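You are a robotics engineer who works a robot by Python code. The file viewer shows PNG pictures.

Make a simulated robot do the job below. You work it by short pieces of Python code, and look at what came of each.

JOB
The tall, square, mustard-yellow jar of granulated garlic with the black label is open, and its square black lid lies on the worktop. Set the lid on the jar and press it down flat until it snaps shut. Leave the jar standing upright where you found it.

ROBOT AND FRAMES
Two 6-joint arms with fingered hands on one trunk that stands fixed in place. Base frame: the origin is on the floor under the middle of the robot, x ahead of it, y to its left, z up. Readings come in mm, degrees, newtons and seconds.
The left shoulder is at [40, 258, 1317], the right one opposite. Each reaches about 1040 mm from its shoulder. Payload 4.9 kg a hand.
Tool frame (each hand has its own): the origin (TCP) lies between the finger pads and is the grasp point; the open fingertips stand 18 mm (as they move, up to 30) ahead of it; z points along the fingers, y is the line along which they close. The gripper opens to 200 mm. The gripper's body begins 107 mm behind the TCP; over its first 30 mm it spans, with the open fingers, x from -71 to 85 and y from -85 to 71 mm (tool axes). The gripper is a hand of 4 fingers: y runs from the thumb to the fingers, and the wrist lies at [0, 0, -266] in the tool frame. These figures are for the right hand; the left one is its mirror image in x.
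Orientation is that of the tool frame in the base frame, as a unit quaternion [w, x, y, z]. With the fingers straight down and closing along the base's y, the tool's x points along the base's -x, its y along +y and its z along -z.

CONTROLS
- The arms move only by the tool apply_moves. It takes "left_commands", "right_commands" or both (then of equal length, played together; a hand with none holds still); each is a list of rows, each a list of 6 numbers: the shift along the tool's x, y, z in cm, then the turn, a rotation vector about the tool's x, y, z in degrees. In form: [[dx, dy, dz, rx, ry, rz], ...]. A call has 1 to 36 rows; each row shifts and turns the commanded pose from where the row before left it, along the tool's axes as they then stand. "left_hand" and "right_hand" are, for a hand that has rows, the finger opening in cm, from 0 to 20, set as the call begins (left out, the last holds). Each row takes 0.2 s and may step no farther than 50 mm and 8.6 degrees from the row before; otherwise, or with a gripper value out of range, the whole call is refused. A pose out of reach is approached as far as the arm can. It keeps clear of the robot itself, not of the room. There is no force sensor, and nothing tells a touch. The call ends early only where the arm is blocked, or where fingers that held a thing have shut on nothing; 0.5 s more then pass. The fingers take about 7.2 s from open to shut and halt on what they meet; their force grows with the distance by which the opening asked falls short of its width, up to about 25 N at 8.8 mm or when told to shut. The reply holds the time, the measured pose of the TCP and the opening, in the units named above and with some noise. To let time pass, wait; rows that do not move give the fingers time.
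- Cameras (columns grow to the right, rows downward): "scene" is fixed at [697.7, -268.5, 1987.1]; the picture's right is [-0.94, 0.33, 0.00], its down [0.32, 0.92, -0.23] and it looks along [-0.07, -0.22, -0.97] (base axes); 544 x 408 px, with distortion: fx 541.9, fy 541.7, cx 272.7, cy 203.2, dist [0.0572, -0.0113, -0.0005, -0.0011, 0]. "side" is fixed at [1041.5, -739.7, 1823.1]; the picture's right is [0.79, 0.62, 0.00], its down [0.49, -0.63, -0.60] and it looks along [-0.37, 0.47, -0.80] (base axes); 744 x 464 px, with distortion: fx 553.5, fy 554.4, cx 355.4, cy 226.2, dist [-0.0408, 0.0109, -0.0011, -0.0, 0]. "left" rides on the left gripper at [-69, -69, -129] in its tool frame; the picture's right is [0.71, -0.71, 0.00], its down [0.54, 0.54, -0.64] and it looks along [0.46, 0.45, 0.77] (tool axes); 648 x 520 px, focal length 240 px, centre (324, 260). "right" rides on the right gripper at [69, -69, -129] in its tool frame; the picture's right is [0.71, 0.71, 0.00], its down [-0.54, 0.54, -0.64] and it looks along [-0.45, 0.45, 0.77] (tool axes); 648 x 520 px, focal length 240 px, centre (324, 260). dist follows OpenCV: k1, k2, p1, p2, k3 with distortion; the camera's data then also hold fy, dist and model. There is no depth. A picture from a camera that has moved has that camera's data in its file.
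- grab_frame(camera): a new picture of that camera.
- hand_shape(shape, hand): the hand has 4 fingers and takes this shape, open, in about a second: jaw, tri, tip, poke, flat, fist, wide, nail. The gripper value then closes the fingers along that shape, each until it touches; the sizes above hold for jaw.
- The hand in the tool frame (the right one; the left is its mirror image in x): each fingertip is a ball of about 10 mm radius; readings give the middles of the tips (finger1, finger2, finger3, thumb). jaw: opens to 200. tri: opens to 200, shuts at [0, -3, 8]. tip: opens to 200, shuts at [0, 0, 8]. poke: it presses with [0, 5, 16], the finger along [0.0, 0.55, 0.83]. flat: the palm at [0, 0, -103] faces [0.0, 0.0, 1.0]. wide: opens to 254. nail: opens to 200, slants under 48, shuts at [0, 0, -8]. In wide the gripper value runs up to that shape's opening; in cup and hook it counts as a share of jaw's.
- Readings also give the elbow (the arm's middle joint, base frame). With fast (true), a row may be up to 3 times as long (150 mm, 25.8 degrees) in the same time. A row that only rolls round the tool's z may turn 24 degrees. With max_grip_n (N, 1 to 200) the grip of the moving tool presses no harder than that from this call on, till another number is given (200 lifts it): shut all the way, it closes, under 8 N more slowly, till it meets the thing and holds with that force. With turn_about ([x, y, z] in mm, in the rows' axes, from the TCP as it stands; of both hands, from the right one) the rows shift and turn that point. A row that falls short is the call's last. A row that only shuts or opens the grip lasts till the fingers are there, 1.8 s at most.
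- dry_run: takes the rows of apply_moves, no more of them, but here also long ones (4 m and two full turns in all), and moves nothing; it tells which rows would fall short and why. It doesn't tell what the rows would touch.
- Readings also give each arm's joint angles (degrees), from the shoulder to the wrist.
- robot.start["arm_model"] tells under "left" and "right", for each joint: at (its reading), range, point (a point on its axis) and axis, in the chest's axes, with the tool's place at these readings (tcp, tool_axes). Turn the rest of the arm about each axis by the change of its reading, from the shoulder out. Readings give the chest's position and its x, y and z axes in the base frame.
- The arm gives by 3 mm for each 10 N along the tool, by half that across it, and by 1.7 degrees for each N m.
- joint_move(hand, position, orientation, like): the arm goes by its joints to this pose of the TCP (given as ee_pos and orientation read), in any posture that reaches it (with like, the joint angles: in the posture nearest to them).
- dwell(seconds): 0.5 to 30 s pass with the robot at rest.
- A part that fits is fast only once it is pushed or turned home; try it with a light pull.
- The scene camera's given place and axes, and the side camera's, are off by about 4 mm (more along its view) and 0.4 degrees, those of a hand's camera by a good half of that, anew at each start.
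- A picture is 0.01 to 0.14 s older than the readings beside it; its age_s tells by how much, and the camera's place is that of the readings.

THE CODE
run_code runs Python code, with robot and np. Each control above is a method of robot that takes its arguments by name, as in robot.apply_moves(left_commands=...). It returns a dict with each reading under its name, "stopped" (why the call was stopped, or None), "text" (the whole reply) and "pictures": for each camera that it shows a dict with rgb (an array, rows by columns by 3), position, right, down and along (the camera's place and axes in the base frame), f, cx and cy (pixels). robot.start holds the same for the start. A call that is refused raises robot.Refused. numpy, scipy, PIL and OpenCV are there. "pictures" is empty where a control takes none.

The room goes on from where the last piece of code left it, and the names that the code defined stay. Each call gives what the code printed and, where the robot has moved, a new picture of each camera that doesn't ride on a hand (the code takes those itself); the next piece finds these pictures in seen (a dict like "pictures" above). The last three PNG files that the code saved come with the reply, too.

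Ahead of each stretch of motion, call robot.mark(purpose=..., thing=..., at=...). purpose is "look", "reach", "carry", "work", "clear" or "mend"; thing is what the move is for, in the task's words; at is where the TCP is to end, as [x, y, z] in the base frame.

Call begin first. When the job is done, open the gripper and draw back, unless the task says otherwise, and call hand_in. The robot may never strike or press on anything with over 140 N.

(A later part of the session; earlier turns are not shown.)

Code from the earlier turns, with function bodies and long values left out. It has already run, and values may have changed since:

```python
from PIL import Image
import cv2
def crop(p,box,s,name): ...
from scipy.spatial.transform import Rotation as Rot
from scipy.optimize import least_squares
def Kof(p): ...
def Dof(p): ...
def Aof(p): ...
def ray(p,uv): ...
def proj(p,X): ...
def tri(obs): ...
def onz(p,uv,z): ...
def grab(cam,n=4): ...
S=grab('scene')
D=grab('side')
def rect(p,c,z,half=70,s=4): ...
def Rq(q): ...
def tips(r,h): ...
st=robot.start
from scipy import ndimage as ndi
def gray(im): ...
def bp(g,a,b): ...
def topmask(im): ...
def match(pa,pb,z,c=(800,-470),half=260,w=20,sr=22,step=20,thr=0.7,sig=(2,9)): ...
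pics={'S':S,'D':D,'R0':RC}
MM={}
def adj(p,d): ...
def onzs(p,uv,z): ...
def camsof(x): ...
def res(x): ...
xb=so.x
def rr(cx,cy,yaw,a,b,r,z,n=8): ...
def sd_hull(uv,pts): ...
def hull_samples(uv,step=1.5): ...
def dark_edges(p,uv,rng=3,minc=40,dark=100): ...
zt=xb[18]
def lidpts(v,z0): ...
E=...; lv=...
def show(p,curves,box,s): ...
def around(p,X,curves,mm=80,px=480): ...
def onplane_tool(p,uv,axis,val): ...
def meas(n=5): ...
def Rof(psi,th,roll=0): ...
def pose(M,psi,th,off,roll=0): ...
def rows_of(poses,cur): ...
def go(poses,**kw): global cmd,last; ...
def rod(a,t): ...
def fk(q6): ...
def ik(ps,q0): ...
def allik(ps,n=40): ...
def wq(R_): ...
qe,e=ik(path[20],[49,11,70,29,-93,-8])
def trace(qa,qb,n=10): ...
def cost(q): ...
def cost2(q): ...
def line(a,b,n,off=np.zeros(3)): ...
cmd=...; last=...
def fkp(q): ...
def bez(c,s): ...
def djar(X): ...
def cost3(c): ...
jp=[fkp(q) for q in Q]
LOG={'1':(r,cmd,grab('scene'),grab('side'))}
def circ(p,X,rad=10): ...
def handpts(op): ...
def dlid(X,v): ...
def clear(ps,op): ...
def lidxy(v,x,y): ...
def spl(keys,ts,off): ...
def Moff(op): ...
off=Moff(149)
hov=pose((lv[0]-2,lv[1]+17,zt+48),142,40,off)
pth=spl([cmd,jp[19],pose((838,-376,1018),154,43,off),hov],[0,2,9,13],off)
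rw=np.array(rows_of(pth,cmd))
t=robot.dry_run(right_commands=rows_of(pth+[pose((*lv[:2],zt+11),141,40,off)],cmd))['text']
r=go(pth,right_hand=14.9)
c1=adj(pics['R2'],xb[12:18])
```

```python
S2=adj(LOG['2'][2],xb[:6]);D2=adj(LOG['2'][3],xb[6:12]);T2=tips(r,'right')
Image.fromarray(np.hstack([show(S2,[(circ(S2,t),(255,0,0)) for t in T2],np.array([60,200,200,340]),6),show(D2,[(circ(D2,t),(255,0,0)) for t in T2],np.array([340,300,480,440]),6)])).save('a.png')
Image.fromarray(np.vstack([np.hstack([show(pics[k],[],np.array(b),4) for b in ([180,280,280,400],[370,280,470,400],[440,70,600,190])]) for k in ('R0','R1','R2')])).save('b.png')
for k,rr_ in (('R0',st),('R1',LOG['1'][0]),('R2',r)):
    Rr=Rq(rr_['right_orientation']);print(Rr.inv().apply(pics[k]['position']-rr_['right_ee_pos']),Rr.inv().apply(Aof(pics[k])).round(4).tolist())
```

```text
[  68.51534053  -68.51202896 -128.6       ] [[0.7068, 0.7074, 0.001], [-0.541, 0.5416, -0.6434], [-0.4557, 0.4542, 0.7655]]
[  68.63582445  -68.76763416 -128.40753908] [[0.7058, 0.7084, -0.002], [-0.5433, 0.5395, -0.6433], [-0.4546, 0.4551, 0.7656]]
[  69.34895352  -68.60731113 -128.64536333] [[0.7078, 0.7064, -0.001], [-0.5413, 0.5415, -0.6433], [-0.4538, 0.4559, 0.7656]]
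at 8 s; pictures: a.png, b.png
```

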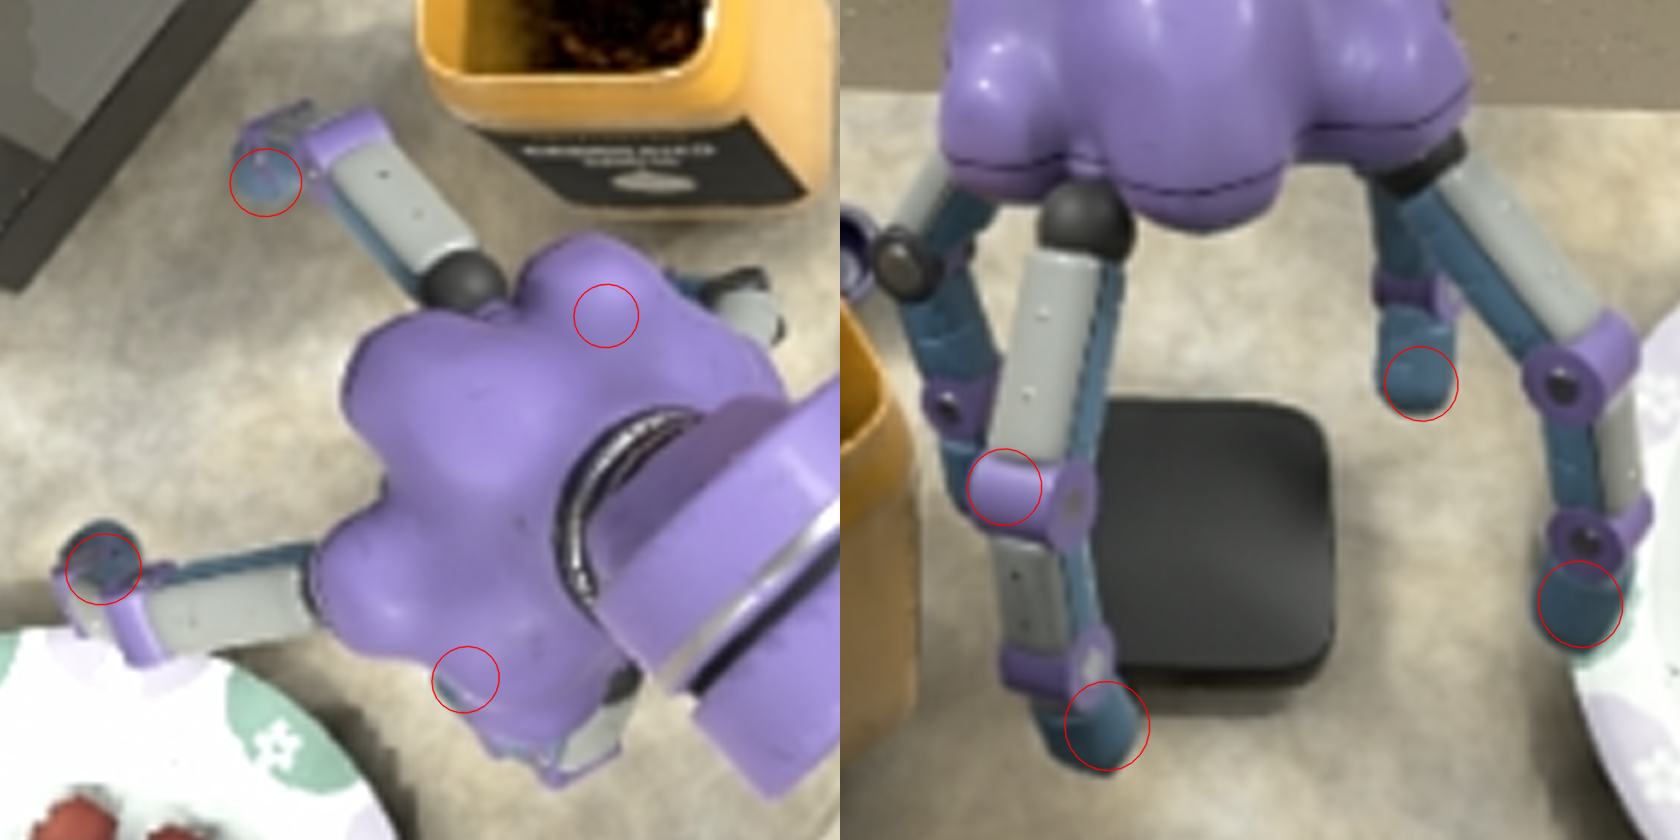

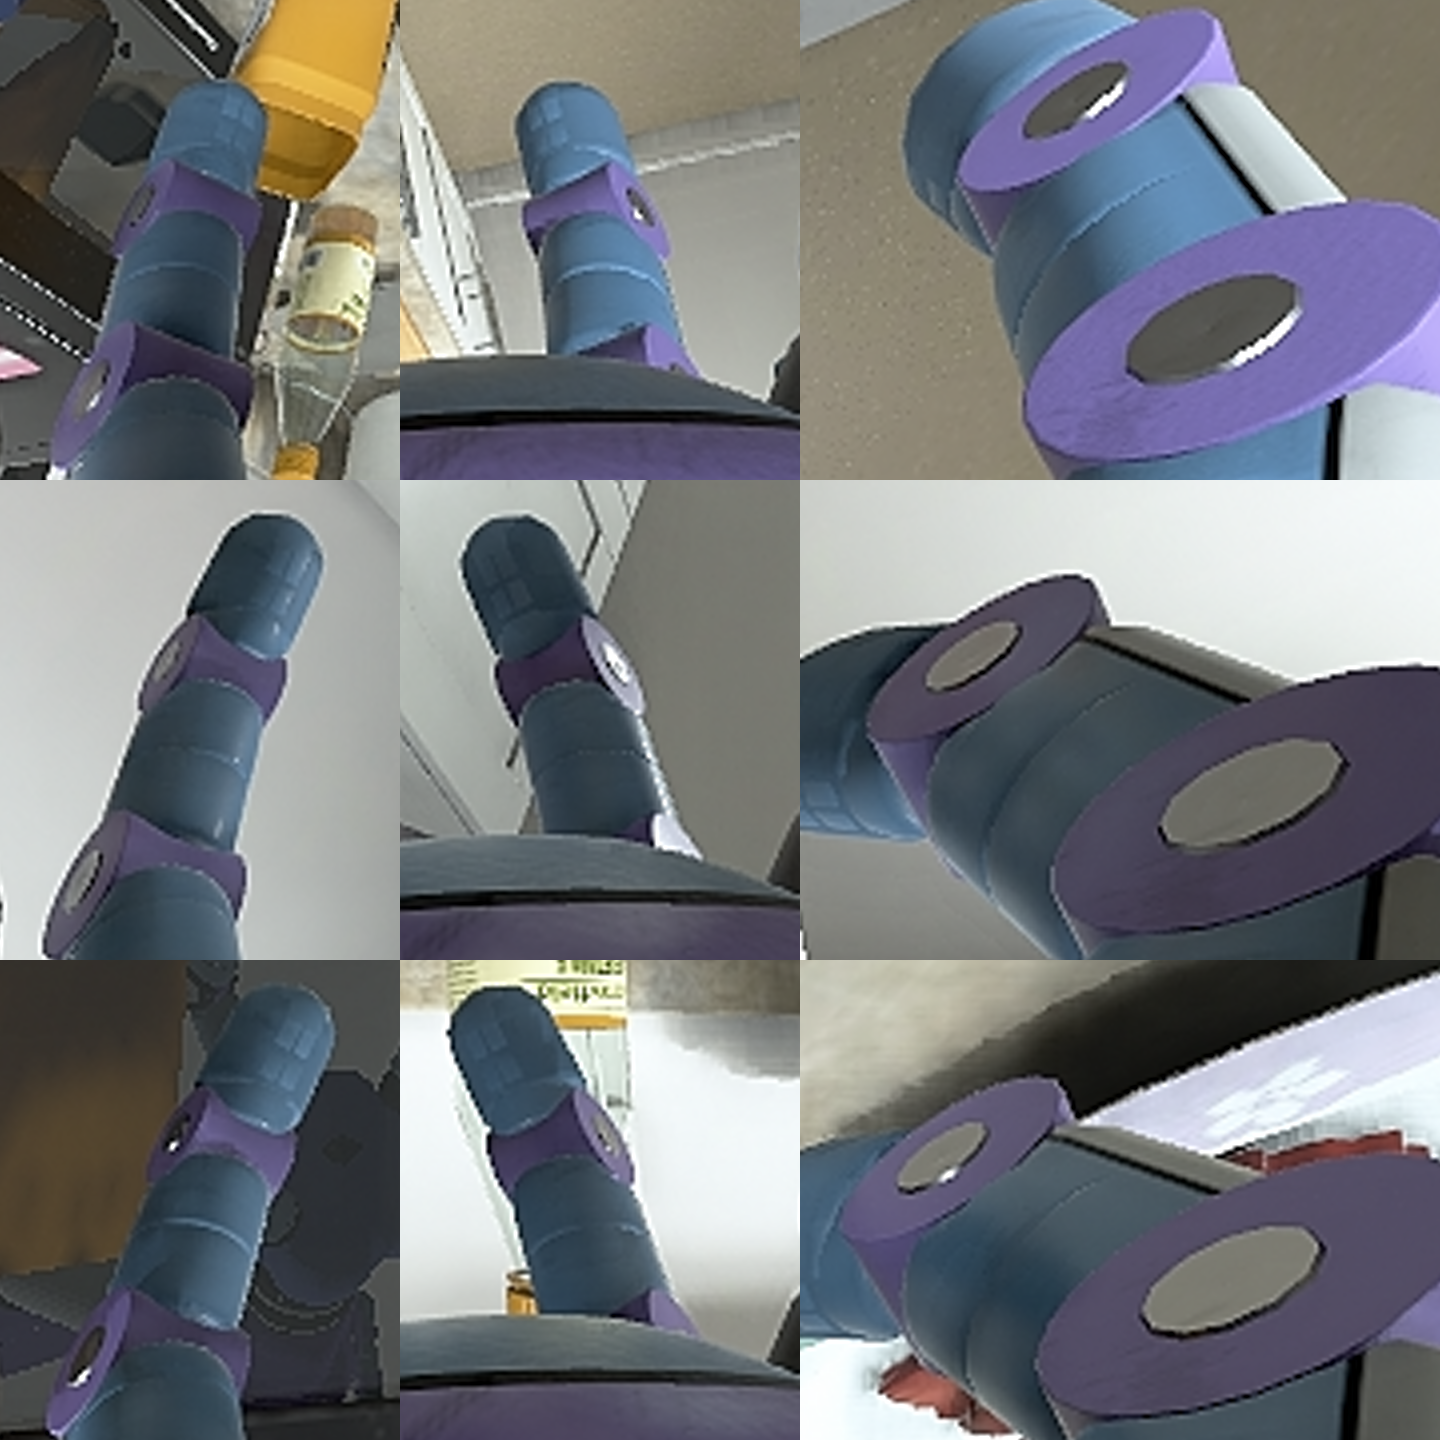

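```python
HP={'0':(np.array(st['right_ee_pos']),Rq(st['right_orientation']))}
for k in '12': HP[k]=(np.array(LOG[k][0]['right_ee_pos']),Rq(LOG[k][0]['right_orientation']))
s1=lambda x,y:(170+x/5,150+y/5);d1=lambda x,y:(220+(x-850)/5,135+y/5)
# cam, pose, finger, hinge(0 mid,1 distal), side sign, uv, sigma
caps=[('R0','0',3,1,-1,(215,331.5),.6),('R0','0',3,0,-1,(203,376.25),.7),('R0','0',2,1,1,(430.25,332),.6),('R0','0',1,1,-1,(508.5,95),1.2),('R0','0',1,0,-1,(542.75,152),1.2),
('R1','1',3,1,-1,(221.75,326.75),.6),('R1','1',3,0,-1,(200.5,379.5),.7),('R1','1',2,1,1,(424.25,325.75),.6),('R1','1',1,1,-1,(482.75,114),1.2),('R1','1',1,0,-1,(553,148.75),1.2),
('R2','2',3,1,-1,(224,323.25),.6),('R2','2',3,0,-1,(201.5,378.5),.7),('R2','2',2,1,1,(422.25,323.75),.6),('R2','2',1,1,-1,(475.25,119),1.2),('R2','2',1,0,-1,(547.75,150),1.2),
('S','1',3,0,1,s1(275,103),.4),('S','1',3,1,1,s1(138,146),.4),('S','1',1,0,1,s1(511,704),.4),('S','1',1,1,1,s1(382,767),.4),
('D','1',3,0,1,d1(1041,536),.4),('D','1',3,1,1,d1(1158,620),.4),('D','1',2,0,-1,d1(1280,147),.4),('D','1',2,1,-1,d1(1412,203),.4),('D','1',1,1,1,d1(1571,308),.4),
('D','2',2,0,-1,(459.8,364.2),.4),('D','2',2,1,-1,(464.2,390.2),.4),('D','2',3,0,1,(379,383.8),.5),('D','2',3,1,1,(382.3,410.3),.6),('S','2',3,0,1,(112.3,229),1.5),
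('D','0',2,1,-1,(195.4+(445-480)/8,70.3+(363-480)/8),.5),('S','0',3,1,1,(353.8+(826-800)/8,92.5+(124-160)/8),.7),('S','0',1,1,1,(522.4+(208-160)/8,125+(121-160)/8),.7)]
def cappos(f,r_,z_,w): return {1:np.array([r_,w,z_]),3:np.array([-r_,w,z_]),2:np.array([w,r_,z_])}[f]
CT=np.array([68.8,-68.8,-128.6]);CA=np.array([[.7071,.7071,0],[-.5414,.5414,-.6433],[-.4549,.4549,.7656]])
def handcam(p,hp,dm):
    q=dict(p);q['position']=hp[0]+hp[1].apply(CT);q['right'],q['down'],q['along']=hp[1].apply(CA);return adj(q,dm)
def unpack(x):
    H={k:(HP[k][0]+x[40+6*i:43+6*i],Rot.from_rotvec(np.radians(x[43+6*i:46+6*i]))*HP[k][1]) for i,k in enumerate('012')}
    C={'S':adj(S,x[:6]),'D':adj(D,x[6:12])}
    for k in '012': C['R'+k]=handcam(pics['R'+k],H[k],x[12:18])
    return C,H
E['R2']=np.array([(456,8),(449,60),(450,100),(456,160),(466,225),(477,254),(505,271),(560,283),(620,294),(670,301),(698,296),(718,277),(760,212),(795,152),(800,125),(798,85),(785,62),(760,48),(700,27),(640,5)])/2
rob=lambda d:np.sign(d)*np.sqrt(4*np.log1p(d*d/4))
def res2(x,v=False):
    C,H=unpack(x);r=[x[:18]/np.array([3,3,5,.3,.3,.3]*2+[1.7,1.7,2.8,.2,.2,.2]),x[40:]/np.tile([.4,.4,.4,.12,.12,.12],3)]
    for (a,b),m in MM.items():
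        if m: r.append(rob((onzs(C[a],[t[0] for t in m],x[18])-onzs(C[b],[t[1] for t in m],x[18]))[:,:2].ravel()/1.2))
    for k in E: r.append(rob(sd_hull(proj(C[k],lidpts(x[19:26],x[18])),E[k])/(.6 if k=='R2' else .8)))
    rc=[]
    for c,k,f,h,sg,uv,s in caps:
        i=26+4*int(k)+2*h;rc.append((proj(C[c],H[k][0]+H[k][1].apply(cappos(f,x[i],x[i+1],sg*x[38+h])))[0]-uv)/s)
    r.append(rob(np.concatenate(rc)))
    if v: print([round(float(np.sqrt(np.mean(a**2))),2) for a in r]);print(np.round(rc,1).tolist())
    return np.concatenate(r)
x2=np.r_[xb,lv,[96,-60,110,-20,96,-61,98,-20,95,-61,95,-20],12,11,np.zeros(18)]
so=least_squares(res2,x2,max_nfev=30);x2=so.x;np.set_printoptions(suppress=True,linewidth=150)
print(x2.round(2));print(np.sqrt(np.diag(np.linalg.inv(so.jac.T@so.jac))).round(2)[:26]);res2(x2,True)
C,H=unpack(x2);zt=x2[18];lv=x2[19:26];c1=C['R2']
Image.fromarray(show(c1,[(circ(c1,t),(255,0,0)) for t in tips(r,'right')]+[(rr(*lv[:6],zt),(0,255,0)),(rr(*lv[:6],zt+lv[6]),(255,0,0))],np.array([0,0,648,520]),2)).save('a.png')
Image.fromarray(np.hstack([rect(C[k],(900,-440),zt,120,2) for k in ('S','D','R2')])).save('b.png')
```

```text
[   0.63    1.89   -2.59   -0.32    0.06   -0.06   -2.39    1.3    -1.85   -0.18    0.15   -0.01    0.21    1.82    5.75    0.12    0.16   -0.11
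  911.03  890.67 -436.16   36.15   43.28   39.14   15.39   14.94   93.16  -58.21  106.21  -19.61   94.79  -59.58   97.61  -18.39   93.77  -59.28
   94.74  -18.03   11.12   10.27   -0.16    0.23   -0.04    0.02    0.11    0.03    0.24   -0.44   -0.11    0.01    0.03    0.08   -0.06    0.22
    0.14    0.03   -0.1     0.01]
[1.58 1.25 1.15 0.08 0.09 0.07 1.38 1.62 1.12 0.12 0.1  0.07 0.35 0.58 0.58 0.1  0.09 0.07 0.95 0.69 0.46 0.28 0.18 0.19 0.56 0.51]
[0.75, 0.52, 0.59, 0.39, 0.66, 0.24, 0.26, 0.29, 1.1, 0.5]
[[0.4, 0.1], [-0.0, 1.0], [0.1, -0.4], [0.3, 0.1], [-0.7, -0.7], [-0.3, -2.1], [0.5, 0.8], [-0.3, -0.1], [0.5, -0.2], [-0.2, -0.7], [-0.5, 0.4], [0.5, 0.8], [-0.5, -0.1], [0.2, 0.5], [-0.3, 0.5], [0.5, 0.5], [-0.2, 0.1], [-0.4, 0.8], [0.5, -0.1], [0.5, -0.7], [-0.2, -0.3], [-0.1, -0.6], [-1.1, 0.4], [0.3, 0.1], [1.0, 0.3], [-0.3, 0.2], [-0.2, 0.3], [-0.1, 0.7], [-0.5, -0.3], [-0.1, 0.1], [-0.1, -0.3], [0.1, -0.6]]
at 8 s; pictures: a.png, b.png
```

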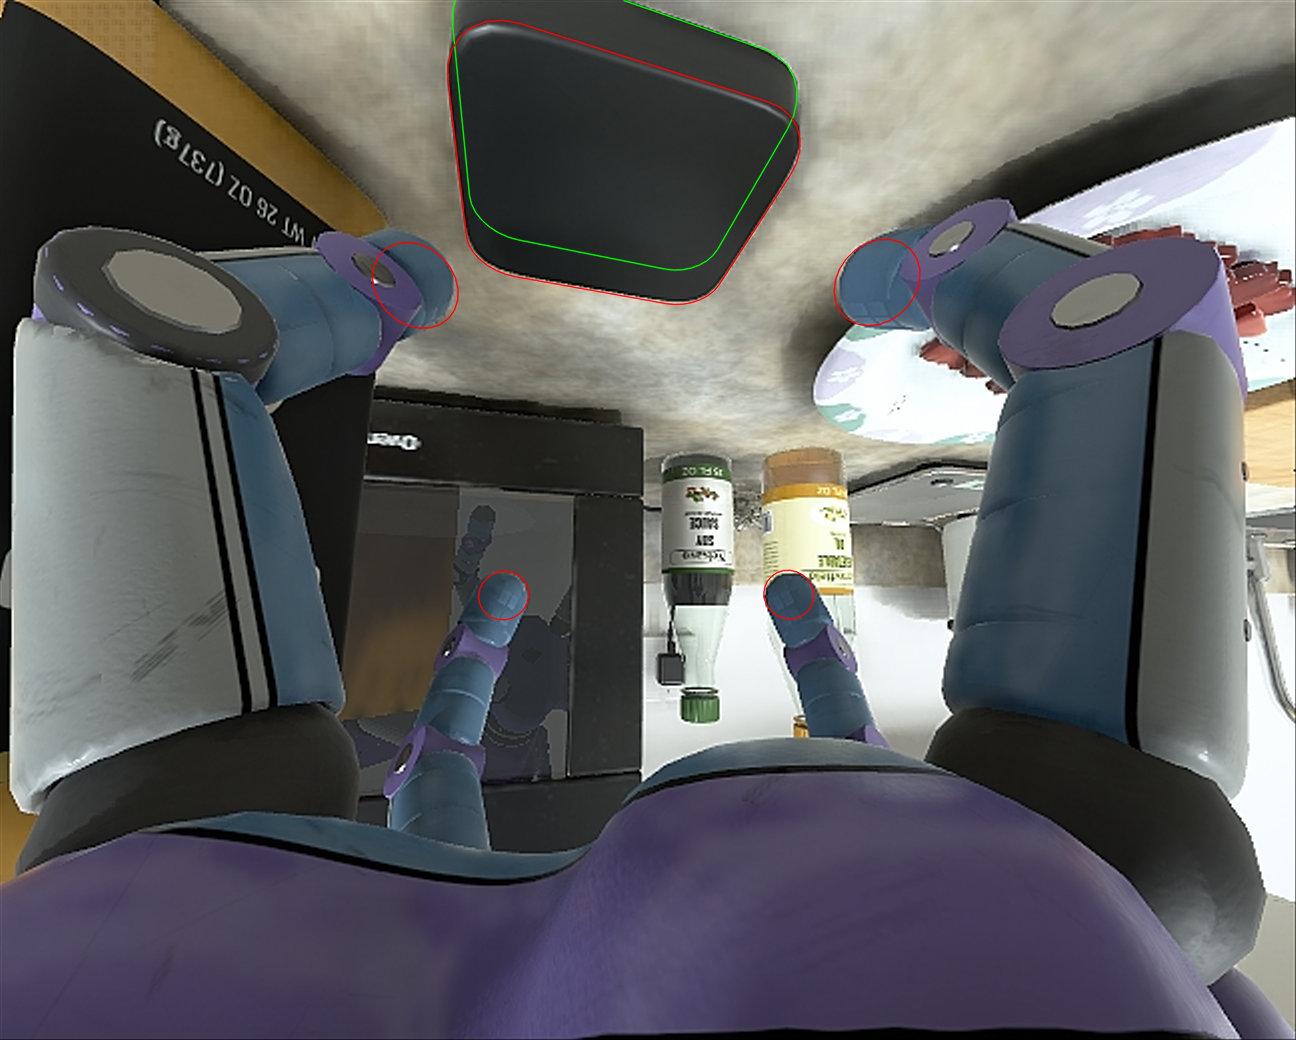

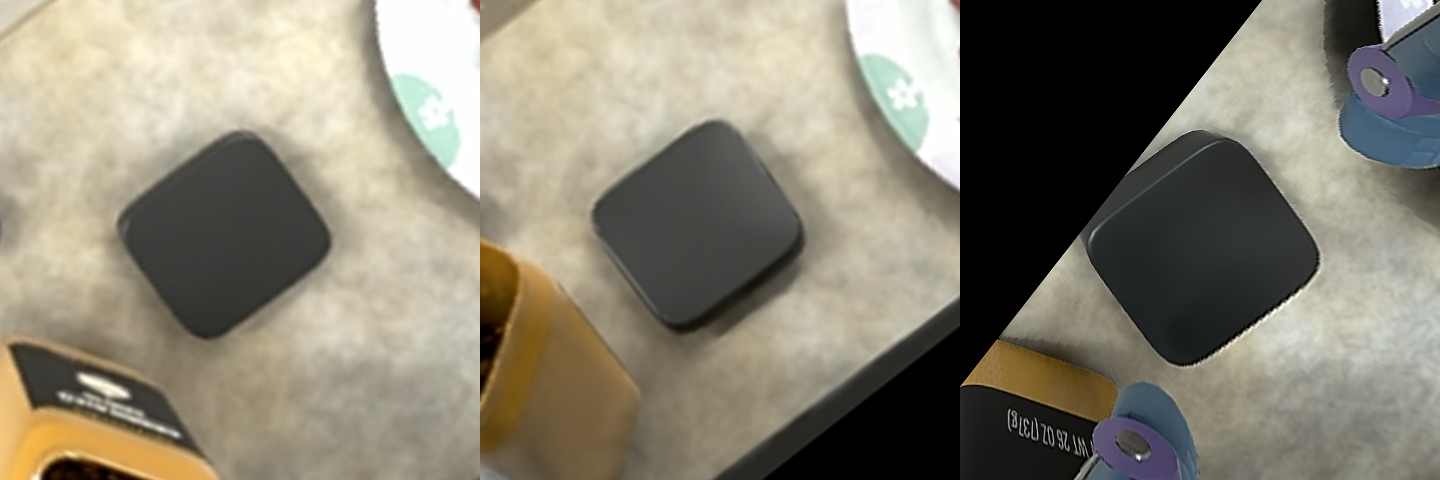

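```python
m=[t for t in match(C['S'],C['R2'],zt,c=(910,-430),half=130,w=11,sr=5,step=10,thr=.7,sig=(2,7))];print(len(m),np.round([t[3] for t in m],1).tolist())
MM['S','R2']=m
so=least_squares(res2,x2,max_nfev=20);x2=so.x;print(x2[:26].round(2));C,H=unpack(x2);zt=x2[18];lv=x2[19:26].copy()
def rim_edges(p,v,rng=1.8):
    q,n=hull_samples(proj(p,rr(*v)),1.2);dn=proj(p,[v[0],v[1],v[6]-20])[0]-proj(p,[v[0],v[1],v[6]])[0];dn/=np.linalg.norm(dn)
    ts=np.arange(-rng,rng+.01,.1);far=[];near=[]
    for a,b in zip(q,n):
        if abs(b@dn)<.3: continue
        g=p['rgb'][...,2] if b@dn<0 else p['rgb'].mean(2)
        xy=a+ts[:,None]*b;dv=ndi.gaussian_filter1d(ndi.map_coordinates(g,[xy[:,1],xy[:,0]],order=1),4,order=1,mode='nearest');i=dv.argmax()
        if 3<i<len(ts)-4: (far if b@dn<0 else near).append(xy[i])
    return np.array(far),np.array(near)
jv=np.array([811,-534.5,-18.5,39.5,35.2,13,1118.])
def jres(v,RE): return np.concatenate([np.r_[sd_hull(proj(C[k],rr(*v)),RE[k][0]),sd_hull(proj(C[k],rr(*(v-[0,0,0,1,1,1,0]))),RE[k][1])] for k in RE])
for it in range(4):
    RE={k:rim_edges(C[k],jv) for k in 'SD'}
    s=least_squares(lambda v:jres(v,RE),jv,loss='soft_l1',f_scale=.2);jv=s.x
print(jv.round(2),np.std(s.fun))
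cv=[(rr(*jv),(255,0,0)),(rr(*jv[:3],45,40.5,12,1090),(0,255,0)),(rr(*jv[:3],45,40.5,12,zt+4),(0,0,255))]
Image.fromarray(np.vstack([np.hstack([around(C[k],(810,-537,1080),cv,85,600) for k in ('S','D')]),np.hstack([around(C['R0'],(810,-537,1040),cv,120,600),cv2.resize(show(C['R2'],cv[2:],np.array([0,0,300,300]),2),(600,600))])])).save('a.png')
```

```text
84 [[-0.5, -0.0], [-0.1, -0.6], [-0.3, 0.1], [-0.2, 0.4], [0.4, -0.0], [-0.5, 0.3], [-0.6, 0.9], [0.1, -0.3], [0.9, -0.1], [1.8, 0.9], [-0.1, 0.7], [0.4, 0.3], [0.5, 1.0], [-0.3, 0.2], [-0.2, -1.3], [0.0, 0.1], [-0.3, 0.2], [-0.4, 0.1], [-0.3, 0.2], [-0.3, 0.0], [-0.3, 0.4], [-0.4, 0.4], [-0.5, 0.3], [-0.0, 0.3], [-0.5, 0.3], [-0.4, 0.2], [-0.3, 0.1], [-0.5, 0.3], [-0.0, -0.2], [-0.2, 0.1], [-0.4, 0.4], [-0.1, 0.6], [-0.2, 0.4], [-0.4, 0.3], [1.1, -1.4], [-0.5, -0.3], [-0.4, -0.0], [-0.4, 0.1], [-0.4, 0.2], [-0.2, 0.5], [-0.1, 0.3], [-0.1, 0.6], [0.3, -0.5], [0.0, -0.4], [-0.6, -0.4], [-0.5, 0.2], [-0.5, -0.2], [-0.7, -0.0], [-0.8, 0.3], [-0.0, 0.4], [-0.2, 0.7], [0.5, -1.2], [-0.1, 0.2], [-0.1, 0.3], [-0.4, 0.2], [-0.9, 0.2], [-0.9, 0.0], [-0.4, -0.0], [-1.0, 0.2], [-0.2, 0.6], [-0.2, 0.6], [-0.4, 0.8], [1.5, 0.7], [0.3, 0.8], [-0.2, 0.9], [-0.3, 0.6], [-0.4, 0.6], [-0.3, 0.5], [-0.2, 0.6], [-0.2, 0.7], [-1.0, 0.7], [-0.5, 0.8], [-0.1, 1.3], [-0.0, 1.7], [0.9, 1.2], [-0.2, 1.0], [-0.4, 1.0], [-0.3, 0.9], [-0.2, 0.6], [-0.2, 0.7], [-0.1, 0.7], [-0.8, 0.8], [-0.7, 0.8], [-0.2, 1.4]]
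[   0.68    1.93   -2.66   -0.32    0.05   -0.06   -2.39    0.89   -1.9    -0.22    0.16   -0.02    0.29    1.64    5.75    0.08    0.13   -0.11
  910.84  890.82 -436.24   36.14   43.3    39.13   15.43   15.07]
[ 809.69 -535.95  -18.77   39.56   35.31   15.26 1114.89] 0.27515569184491223
at 8 s; pictures: a.png
```

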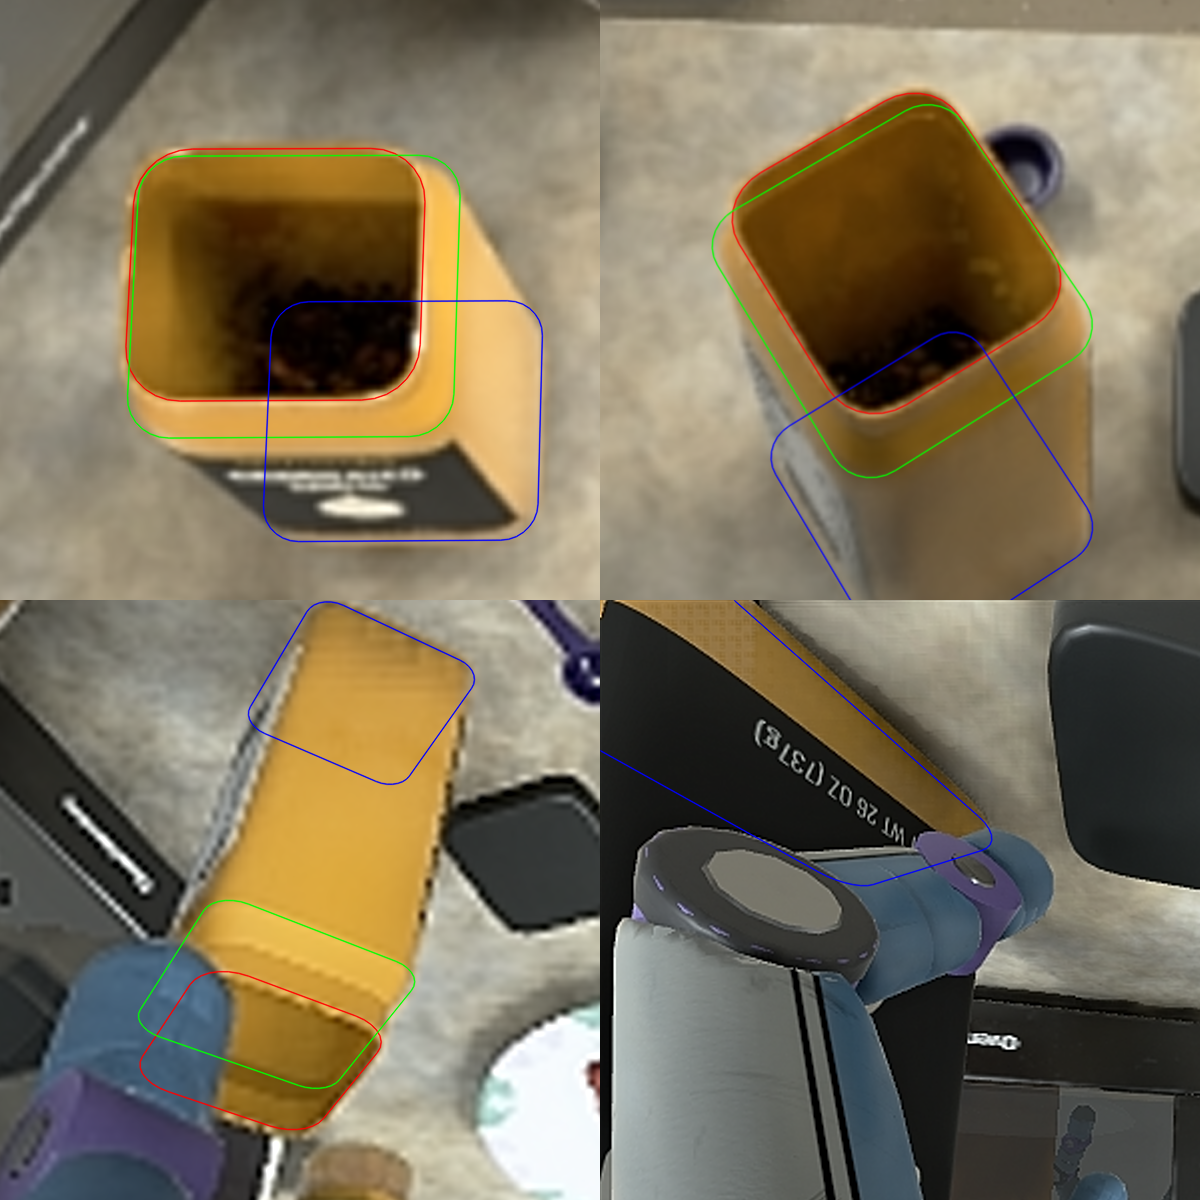

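```python
def djar(X):
    X=np.asarray(X);c,s=np.cos(np.radians(jv[2])),np.sin(np.radians(jv[2]));d=X[...,:2]-jv[:2]
    a=np.maximum(np.abs(d@[c,s])-33,0);b=np.maximum(np.abs(d@[-s,c])-29,0)
    return np.hypot(np.maximum(np.hypot(a,b)-12,0),np.maximum(X[...,2]-1116,0))
g1=pose((*lv[:2],zt+12),141.5,40,off)
pth=spl([cmd,pose((lv[0],lv[1]+.5,zt+27),141.5,40,off),g1],[0,3,6],off)
print([clear(ps,149) for ps in pth],ik(g1,qe))
def snap(k,curves=[],box=(124,0,524,300),s=3):
    pics['R'+k]=grab('right');LOG[k]=(last,cmd,grab('scene'),grab('side'));HP[k]=(np.array(last['right_ee_pos']),Rq(last['right_orientation']))
    C['R'+k]=handcam(pics['R'+k],HP[k],x2[12:18]);C['S'+k]=adj(LOG[k][2],x2[:6]);C['D'+k]=adj(LOG[k][3],x2[6:12])
    print(last['right_fingertips'],tips(last,'right').round(1).tolist())
    Image.fromarray(show(C['R'+k],curves,np.array(box),s)).save('a.png')
r=go(pth);snap('3',[(rr(*lv[:6],zt),(0,255,0)),(rr(*lv[:6],zt+lv[6]),(255,0,0))])
```

```text
[{'jar': 12, 'mw': 61, 'plate': 38, 'lid': 17, 'top': 30}, {'jar': 11, 'mw': 56, 'plate': 36, 'lid': 12, 'top': 23}, {'jar': 10, 'mw': 54, 'plate': 35, 'lid': 7, 'top': 16}, {'jar': 10, 'mw': 54, 'plate': 35, 'lid': 4, 'top': 10}, {'jar': 10, 'mw': 54, 'plate': 35, 'lid': 3, 'top': 5}, {'jar': 10, 'mw': 54, 'plate': 35, 'lid': 2, 'top': 1}] (array([ 67.11241886,   7.40326249,  22.74417216,  -2.67599608, -66.70146809,  12.04501055]), np.float64(3.201291448384314e-13))
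stopped None t 9.1 err [-1.1  0.8 -0.1] [-0.03  0.25 -0.27] w 146.9 [67.6, 7.3, 0.0, 21.9, -3.0, -66.7, 12.3]
[[84.1, -0.4, 8.3], [-0.1, 83.8, 7.6], [-84.3, 0.6, 7.7], [-0.4, -83.5, 8.7]] [[926.6, -389.1, 922.2], [997.7, -445.9, 999.0], [924.1, -538.5, 999.7], [853.2, -482.1, 922.9]]
at 9 s; pictures: scene, side, a.png
```

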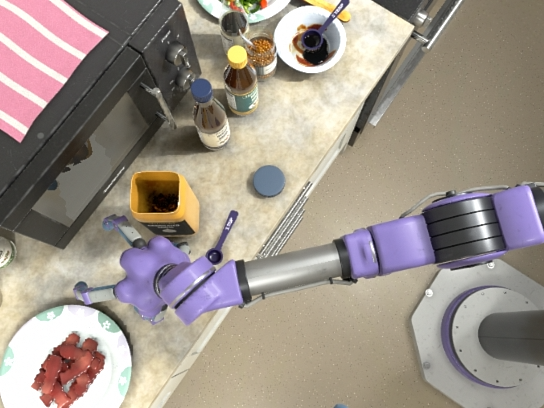

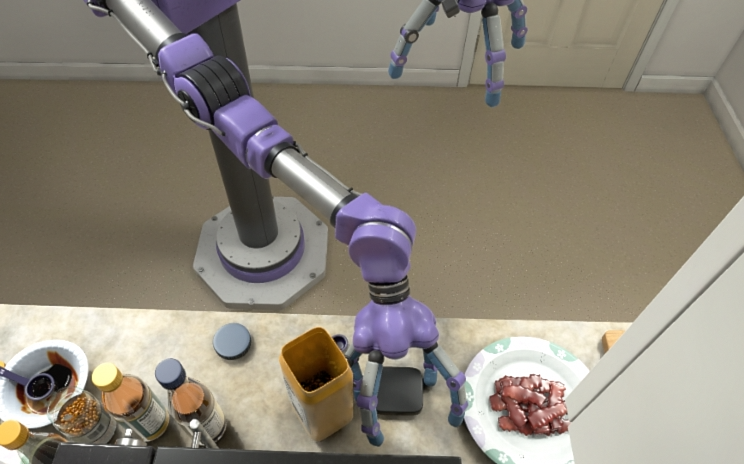

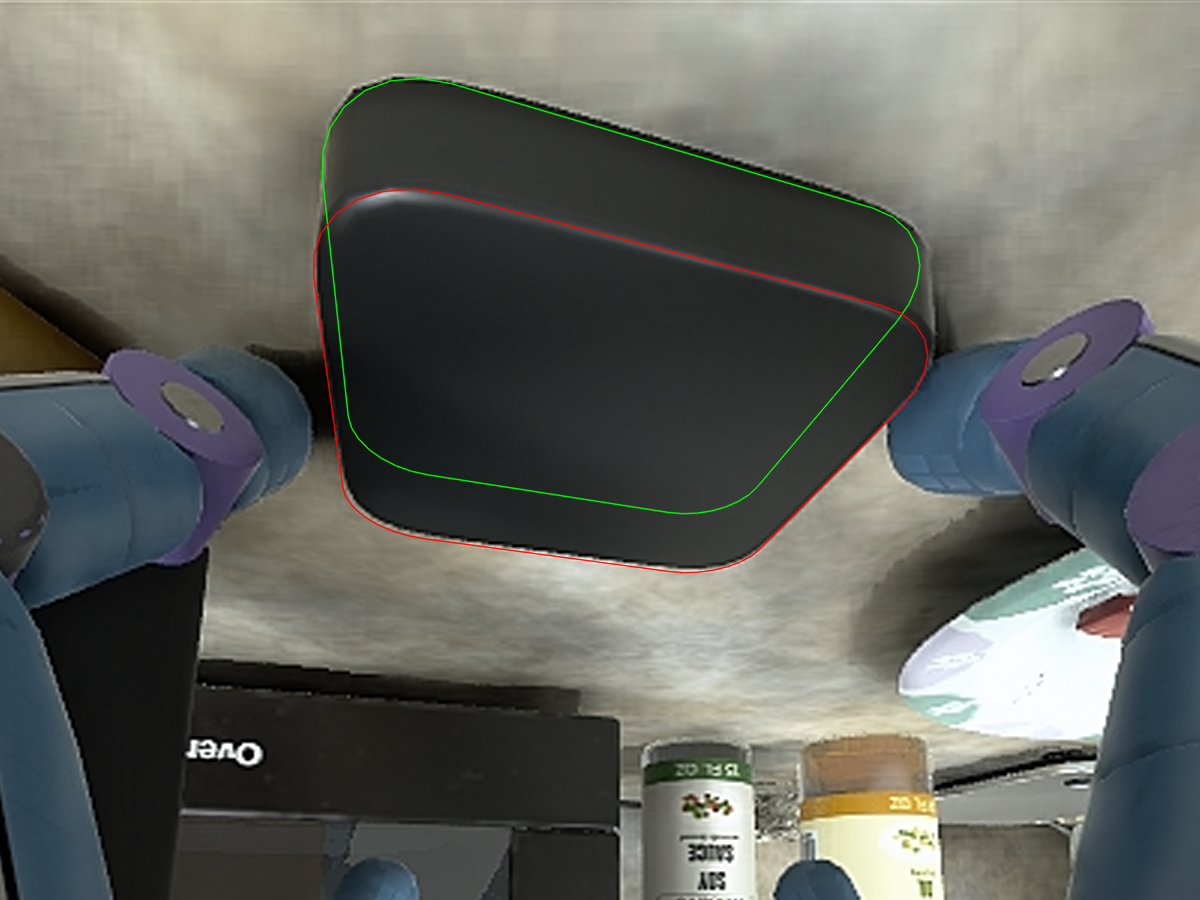

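```python
off=Moff(137.5)
g1c=pose((lv[0]+.5,lv[1]-.4,zt+11.7),141.5,40,off)
r=go(line(cmd,g1c,2)+[g1c]*2,right_hand=13.0,max_grip_n=8);print(r['text']);snap('4',[(rr(*lv[:6],zt),(0,255,0)),(rr(*lv[:6],zt+lv[6]),(255,0,0))])
```

```text
stopped None t 10.4 err [ 0.5  0.3 -0.2] [ 0.04  0.22 -0.16] w 123.6 [66.9, 7.2, 0.0, 22.7, -2.9, -66.8, 12.5]
t: 10.4
left_ee_pos: [709.8, -48.2, 1280.4]
left_orientation: [-0.002, 0.267, 0.964, 0.001]
left_gripper_width: 200.1
left_shape: jaw
left_fingertips: [[-109.3, 0.7, 8.3], [0.2, 110.0, 8.5], [110.0, -0.3, 7.9], [-0.6, -109.8, 7.8]]
left_joint angles: [107.6, -23.3, 0.0, 2.3, 60.8, -139.4, 137.2]
left_elbow: [358.7, 107.9, 1451.6]
right_ee_pos: [920.9, -459.5, 964.0]
right_orientation: [0.34, 0.627, 0.701, 0.018]
right_gripper_width: 123.6
right_shape: jaw
right_fingertips: [[72.1, 3.2, 7.7], [-0.1, 62.5, 8.4], [-64.1, 0.1, 8.2], [0.1, -75.2, 8.0]]
right_joint angles: [66.9, 7.2, 0.0, 22.7, -2.9, -66.8, 12.5]
right_elbow: [395.3, -302.8, 1202.8]
right joints allow a turn about the tool's z of: [160.0, -180.0]
chest position: [-0.1, 0.7, 1317.0]
chest axes: [[1.0, 0.0, 0.0], [0.0, 1.0, 0.0], [0.0, 0.0, 1.0]]
[[72.1, 3.2, 7.7], [-0.1, 62.5, 8.4], [-64.1, 0.1, 8.2], [0.1, -75.2, 8.0]] [[928.7, -397.7, 926.8], [979.2, -449.6, 985.8], [924.0, -519.9, 986.8], [859.7, -478.7, 923.9]]
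at 10 s; pictures: scene, side, a.png
```

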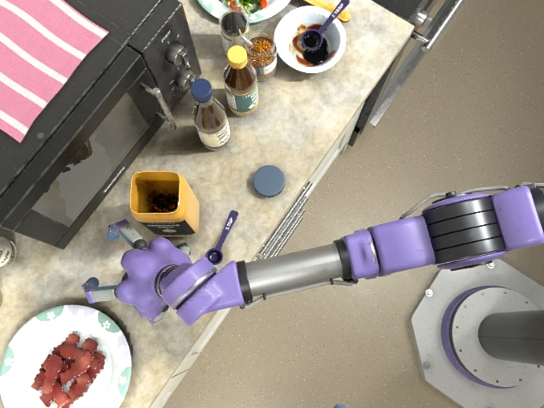

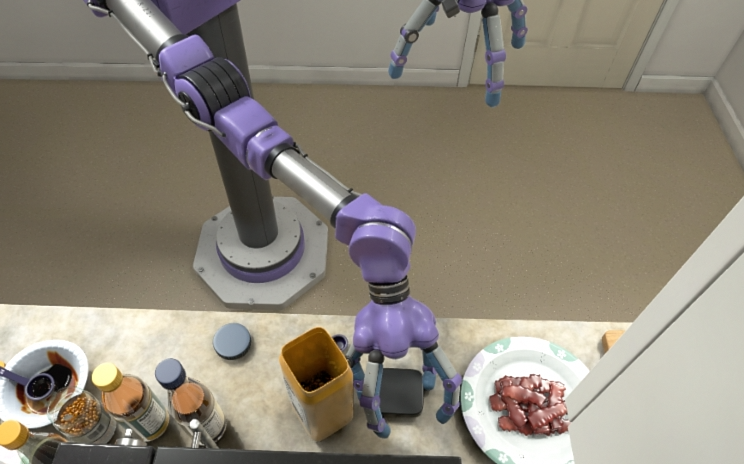

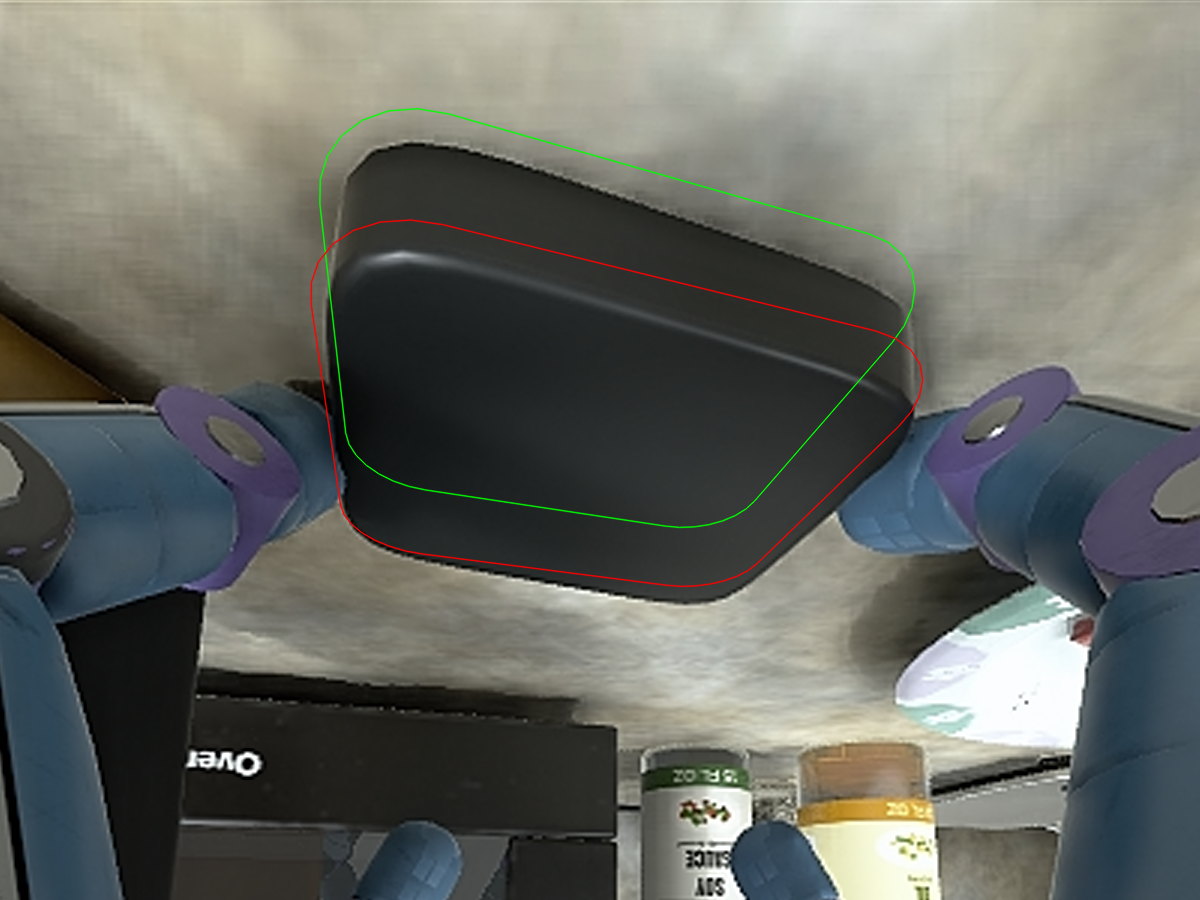

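```python
def lidmodel(dm):
    a,b,r_,h,bv=dm
    return np.vstack([rr(0,0,0,a,b,r_,0)]+[rr(0,0,0,a-bv*(1-np.cos(t)),b-bv*(1-np.cos(t)),r_-bv*(1-np.cos(t)),h-bv+bv*np.sin(t)) for t in np.linspace(0,np.pi/2,4)])
def lidR(w): return Rot.from_euler('ZYX',w[3:6],degrees=True)
def lidw(w,dm,X=None): return w[:3]+lidR(w).apply(lidmodel(dm) if X is None else X)
dm=np.r_[lv[3:7],2.]
w3=np.array([lv[0],lv[1],zt,lv[2],0,0])
for it in range(3):
    E3={k:dark_edges(C[k],proj(C[k],lidw(w3,dm)),rng=4,minc=35,dark=85) for k in ('R3','R2')}
    f=lambda v:np.r_[sd_hull(proj(C['R3'],lidw(np.r_[v[:4],0,0],v[4:9])),E3['R3']),sd_hull(proj(C['R2'],lidw(np.r_[v[:3]+v[9:12],v[3],0,0],v[4:9])),E3['R2']),v[9:12]*3,(v[4]-43.3)*5,(v[5]-39.1)*5]
    s=least_squares(f,np.r_[w3[:4],dm,0,0,0],loss='soft_l1',f_scale=.4);w3=np.r_[s.x[:4],0,0];dm=s.x[4:9]
print(s.x.round(2),np.median(np.abs(s.fun)))
def fitlid(ks,w,rngs=(14,8,4,3),flat=False):
    for g in rngs:
        EE={k:dark_edges(C[k],proj(C[k],lidw(w,dm)),rng=g if k[0]=='R' else 3,minc=35,dark=85) for k in ks}
        s=least_squares(lambda v:np.concatenate([sd_hull(proj(C[k],lidw(v,dm)),EE[k]) for k in ks]+[v[4:]*(50 if flat else .02)]),w,loss='cauchy',f_scale=g/8);w=s.x
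    print('lid',w.round(2),'res',np.median(np.abs(s.fun)).round(2),{k:len(e) for k,e in EE.items()});return w
def lidcv(w): return [(lidw(w,dm,rr(0,0,0,*dm[:3],0)),(0,255,0)),(lidw(w,dm,rr(0,0,0,*(dm[:3]-.3*dm[4]),dm[3]-.3*dm[4])),(255,0,0))]
w4=fitlid(['R4','D4'],w3+[2,-2,2,-1,-1,0])
Image.fromarray(show(C['R4'],lidcv(w4),np.array([124,0,524,300]),3)).save('a.png')
off4=cmd[1].inv().apply(w4[:3]-cmd[0]);print(off4)
for M,psi in [((850,-370),115),((846,-372),112),((845,-378),114)]:
    ps=pose((*M,w4[2]),psi,40,off4);print(M,psi,clear(ps,125),ik(ps,qe),[clear(p,125)['jar'] for p in line(cmd,ps,6,off4)])
    ps=pose((*M,zt+12),psi+w4[3]+180-141.5,28,Moff(128));print('   ',psi+w4[3]+180-141.5,clear(ps,128),ik(ps,qe))
```

```text
[ 890.35 -435.14  911.07   36.27   43.32   38.85   16.06   15.17    0.94    0.07   -0.76   -0.13] 0.20106007241917467
lid [ 893.8  -438.05  912.6    34.72   -2.43   -0.48] res 0.22 {'R4': 294, 'D4': 41}
[ 42.38046844 -41.75221051  17.43311847]
(850, -370) 115 {'jar': 26, 'mw': 148, 'plate': 53, 'lid': 25, 'top': 3} (array([ 65.64231532,  -0.88369248,  25.45208967, -11.00344776, -90.0995539 ,  51.91570458]), np.float64(3.5607904343682397e-13)) [2, 3, 4, 10, 18, 26]
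    188.22163664335415 {'jar': 38, 'mw': 138, 'plate': 35, 'lid': -11, 'top': 1} (array([ 59.85782738,  10.12120221,  38.50932755,  37.788976  , -85.28504298, -37.17075759]), np.float64(5.843936650198102e-13))
(846, -372) 112 {'jar': 22, 'mw': 147, 'plate': 55, 'lid': 21, 'top': 3} (array([ 67.22838491,  -0.94204873,  22.45064197, -11.4533063 , -91.08098587,  55.70893454]), np.float64(3.592391832062556e-13)) [1, 2, 2, 8, 15, 22]
    185.22163664335415 {'jar': 35, 'mw': 137, 'plate': 35, 'lid': -11, 'top': 1} (array([ 58.37992163,  10.08858793,  41.22185176,  36.79387493, -86.32994857, -33.2071861 ]), np.float64(6.589475823697977e-13))
(845, -378) 114 {'jar': 16, 'mw': 144, 'plate': 58, 'lid': 17, 'top': 3} (array([ 64.13684389,  -0.34963507,  28.29030228,  -9.99335806, -91.87213885,  52.22204403]), np.float64(6.08209417382321e-13)) [1, 0, -1, 4, 10, 16]
    187.22163664335415 {'jar': 29, 'mw': 134, 'plate': 37, 'lid': -11, 'top': 1} (array([ 58.56591569,  10.80340372,  40.76283774,  38.42192789, -86.44383895, -35.8488939 ]), np.float64(4.882002212890681e-13))
at 10 s; pictures: a.png
```

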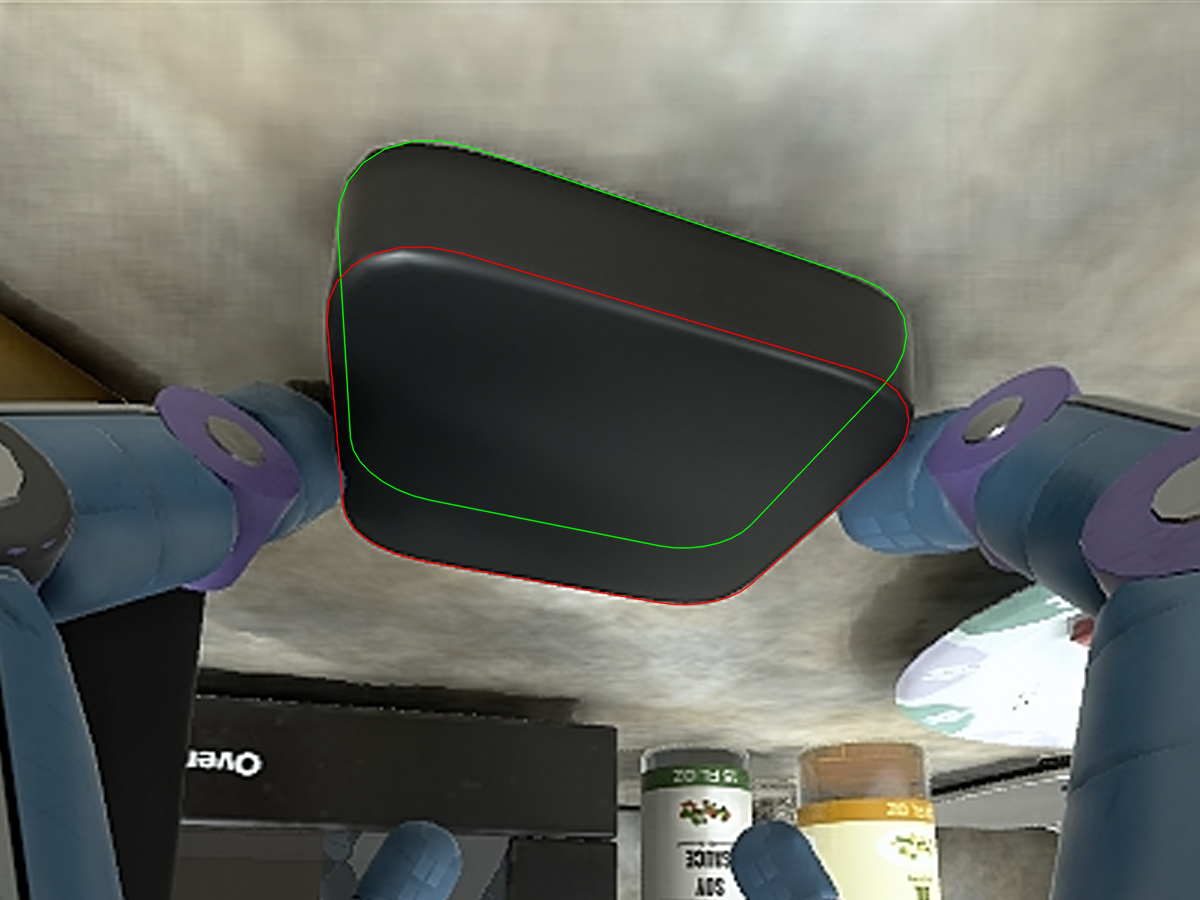

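```python
k1=pose((891,-416,w4[2]+3),139,40,off4);k2=pose((870,-385,w4[2]+3),126,40,off4);k3=pose((851,-371,w4[2]),115.5,40,off4)
pth=spl([cmd,k1,k2,k3],[0,2,5,8],off4)
print([clear(p,127)['jar'] for p in pth],clear(k3,146),[ik(p,qe)[0][2].round() for p in pth])
t=robot.dry_run(right_commands=rows_of(pth,cmd))['text'];print(t)
assert 'every row' in t and min(clear(p,127)['jar'] for p in pth)>=6 and clear(k3,146)['jar']>6
robot.mark(purpose='carry',thing='square black lid',at=[float(v) for v in k3[0]])
def follow(w,a,b):
    dR=b[1]*a[1].inv();return np.r_[b[0]+dR.apply(w[:3]-a[0]),(dR*lidR(w)).as_euler('ZYX',degrees=True)]
w5=follow(w4,cmd,k3)
r=go(pth);snap('5',lidcv(w5));w5=fitlid(['R5','D5'],w5,(6,4,3))
```

```text
[12, 14, 17, 18, 19, 22, 24, 24] {'jar': 16, 'mw': 140, 'plate': 48, 'lid': 33, 'top': -1} [np.float64(26.0), np.float64(27.0), np.float64(28.0), np.float64(29.0), np.float64(28.0), np.float64(28.0), np.float64(27.0), np.float64(26.0)]
every row is in reach
right fingertips at the last pose, as now bent (base frame): [[899.0, -350.0, 926.0], [923.0, -418.0, 986.0], [842.0, -457.0, 987.0], [801.0, -392.0, 923.0]]
stopped None t 12.5 err [ 0.5 -0.5 -0.1] [-0.06 -0.26  0.17] w 128.1 [65.3, -0.8, 0.0, 26.1, -11.1, -89.6, 51.1]
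[[73.4, 3.2, 7.7], [0.2, 68.6, 7.7], [-70.1, 0.4, 8.3], [0.4, -76.1, 7.6]] [[900.6, -349.5, 926.4], [927.8, -419.5, 989.6], [840.2, -463.3, 989.7], [802.0, -393.0, 923.2]]
lid [ 850.78 -370.71  911.96    9.66   -1.76   -0.28] res 0.2 {'R5': 298, 'D5': 85}
at 12 s; pictures: scene, side, a.png
```

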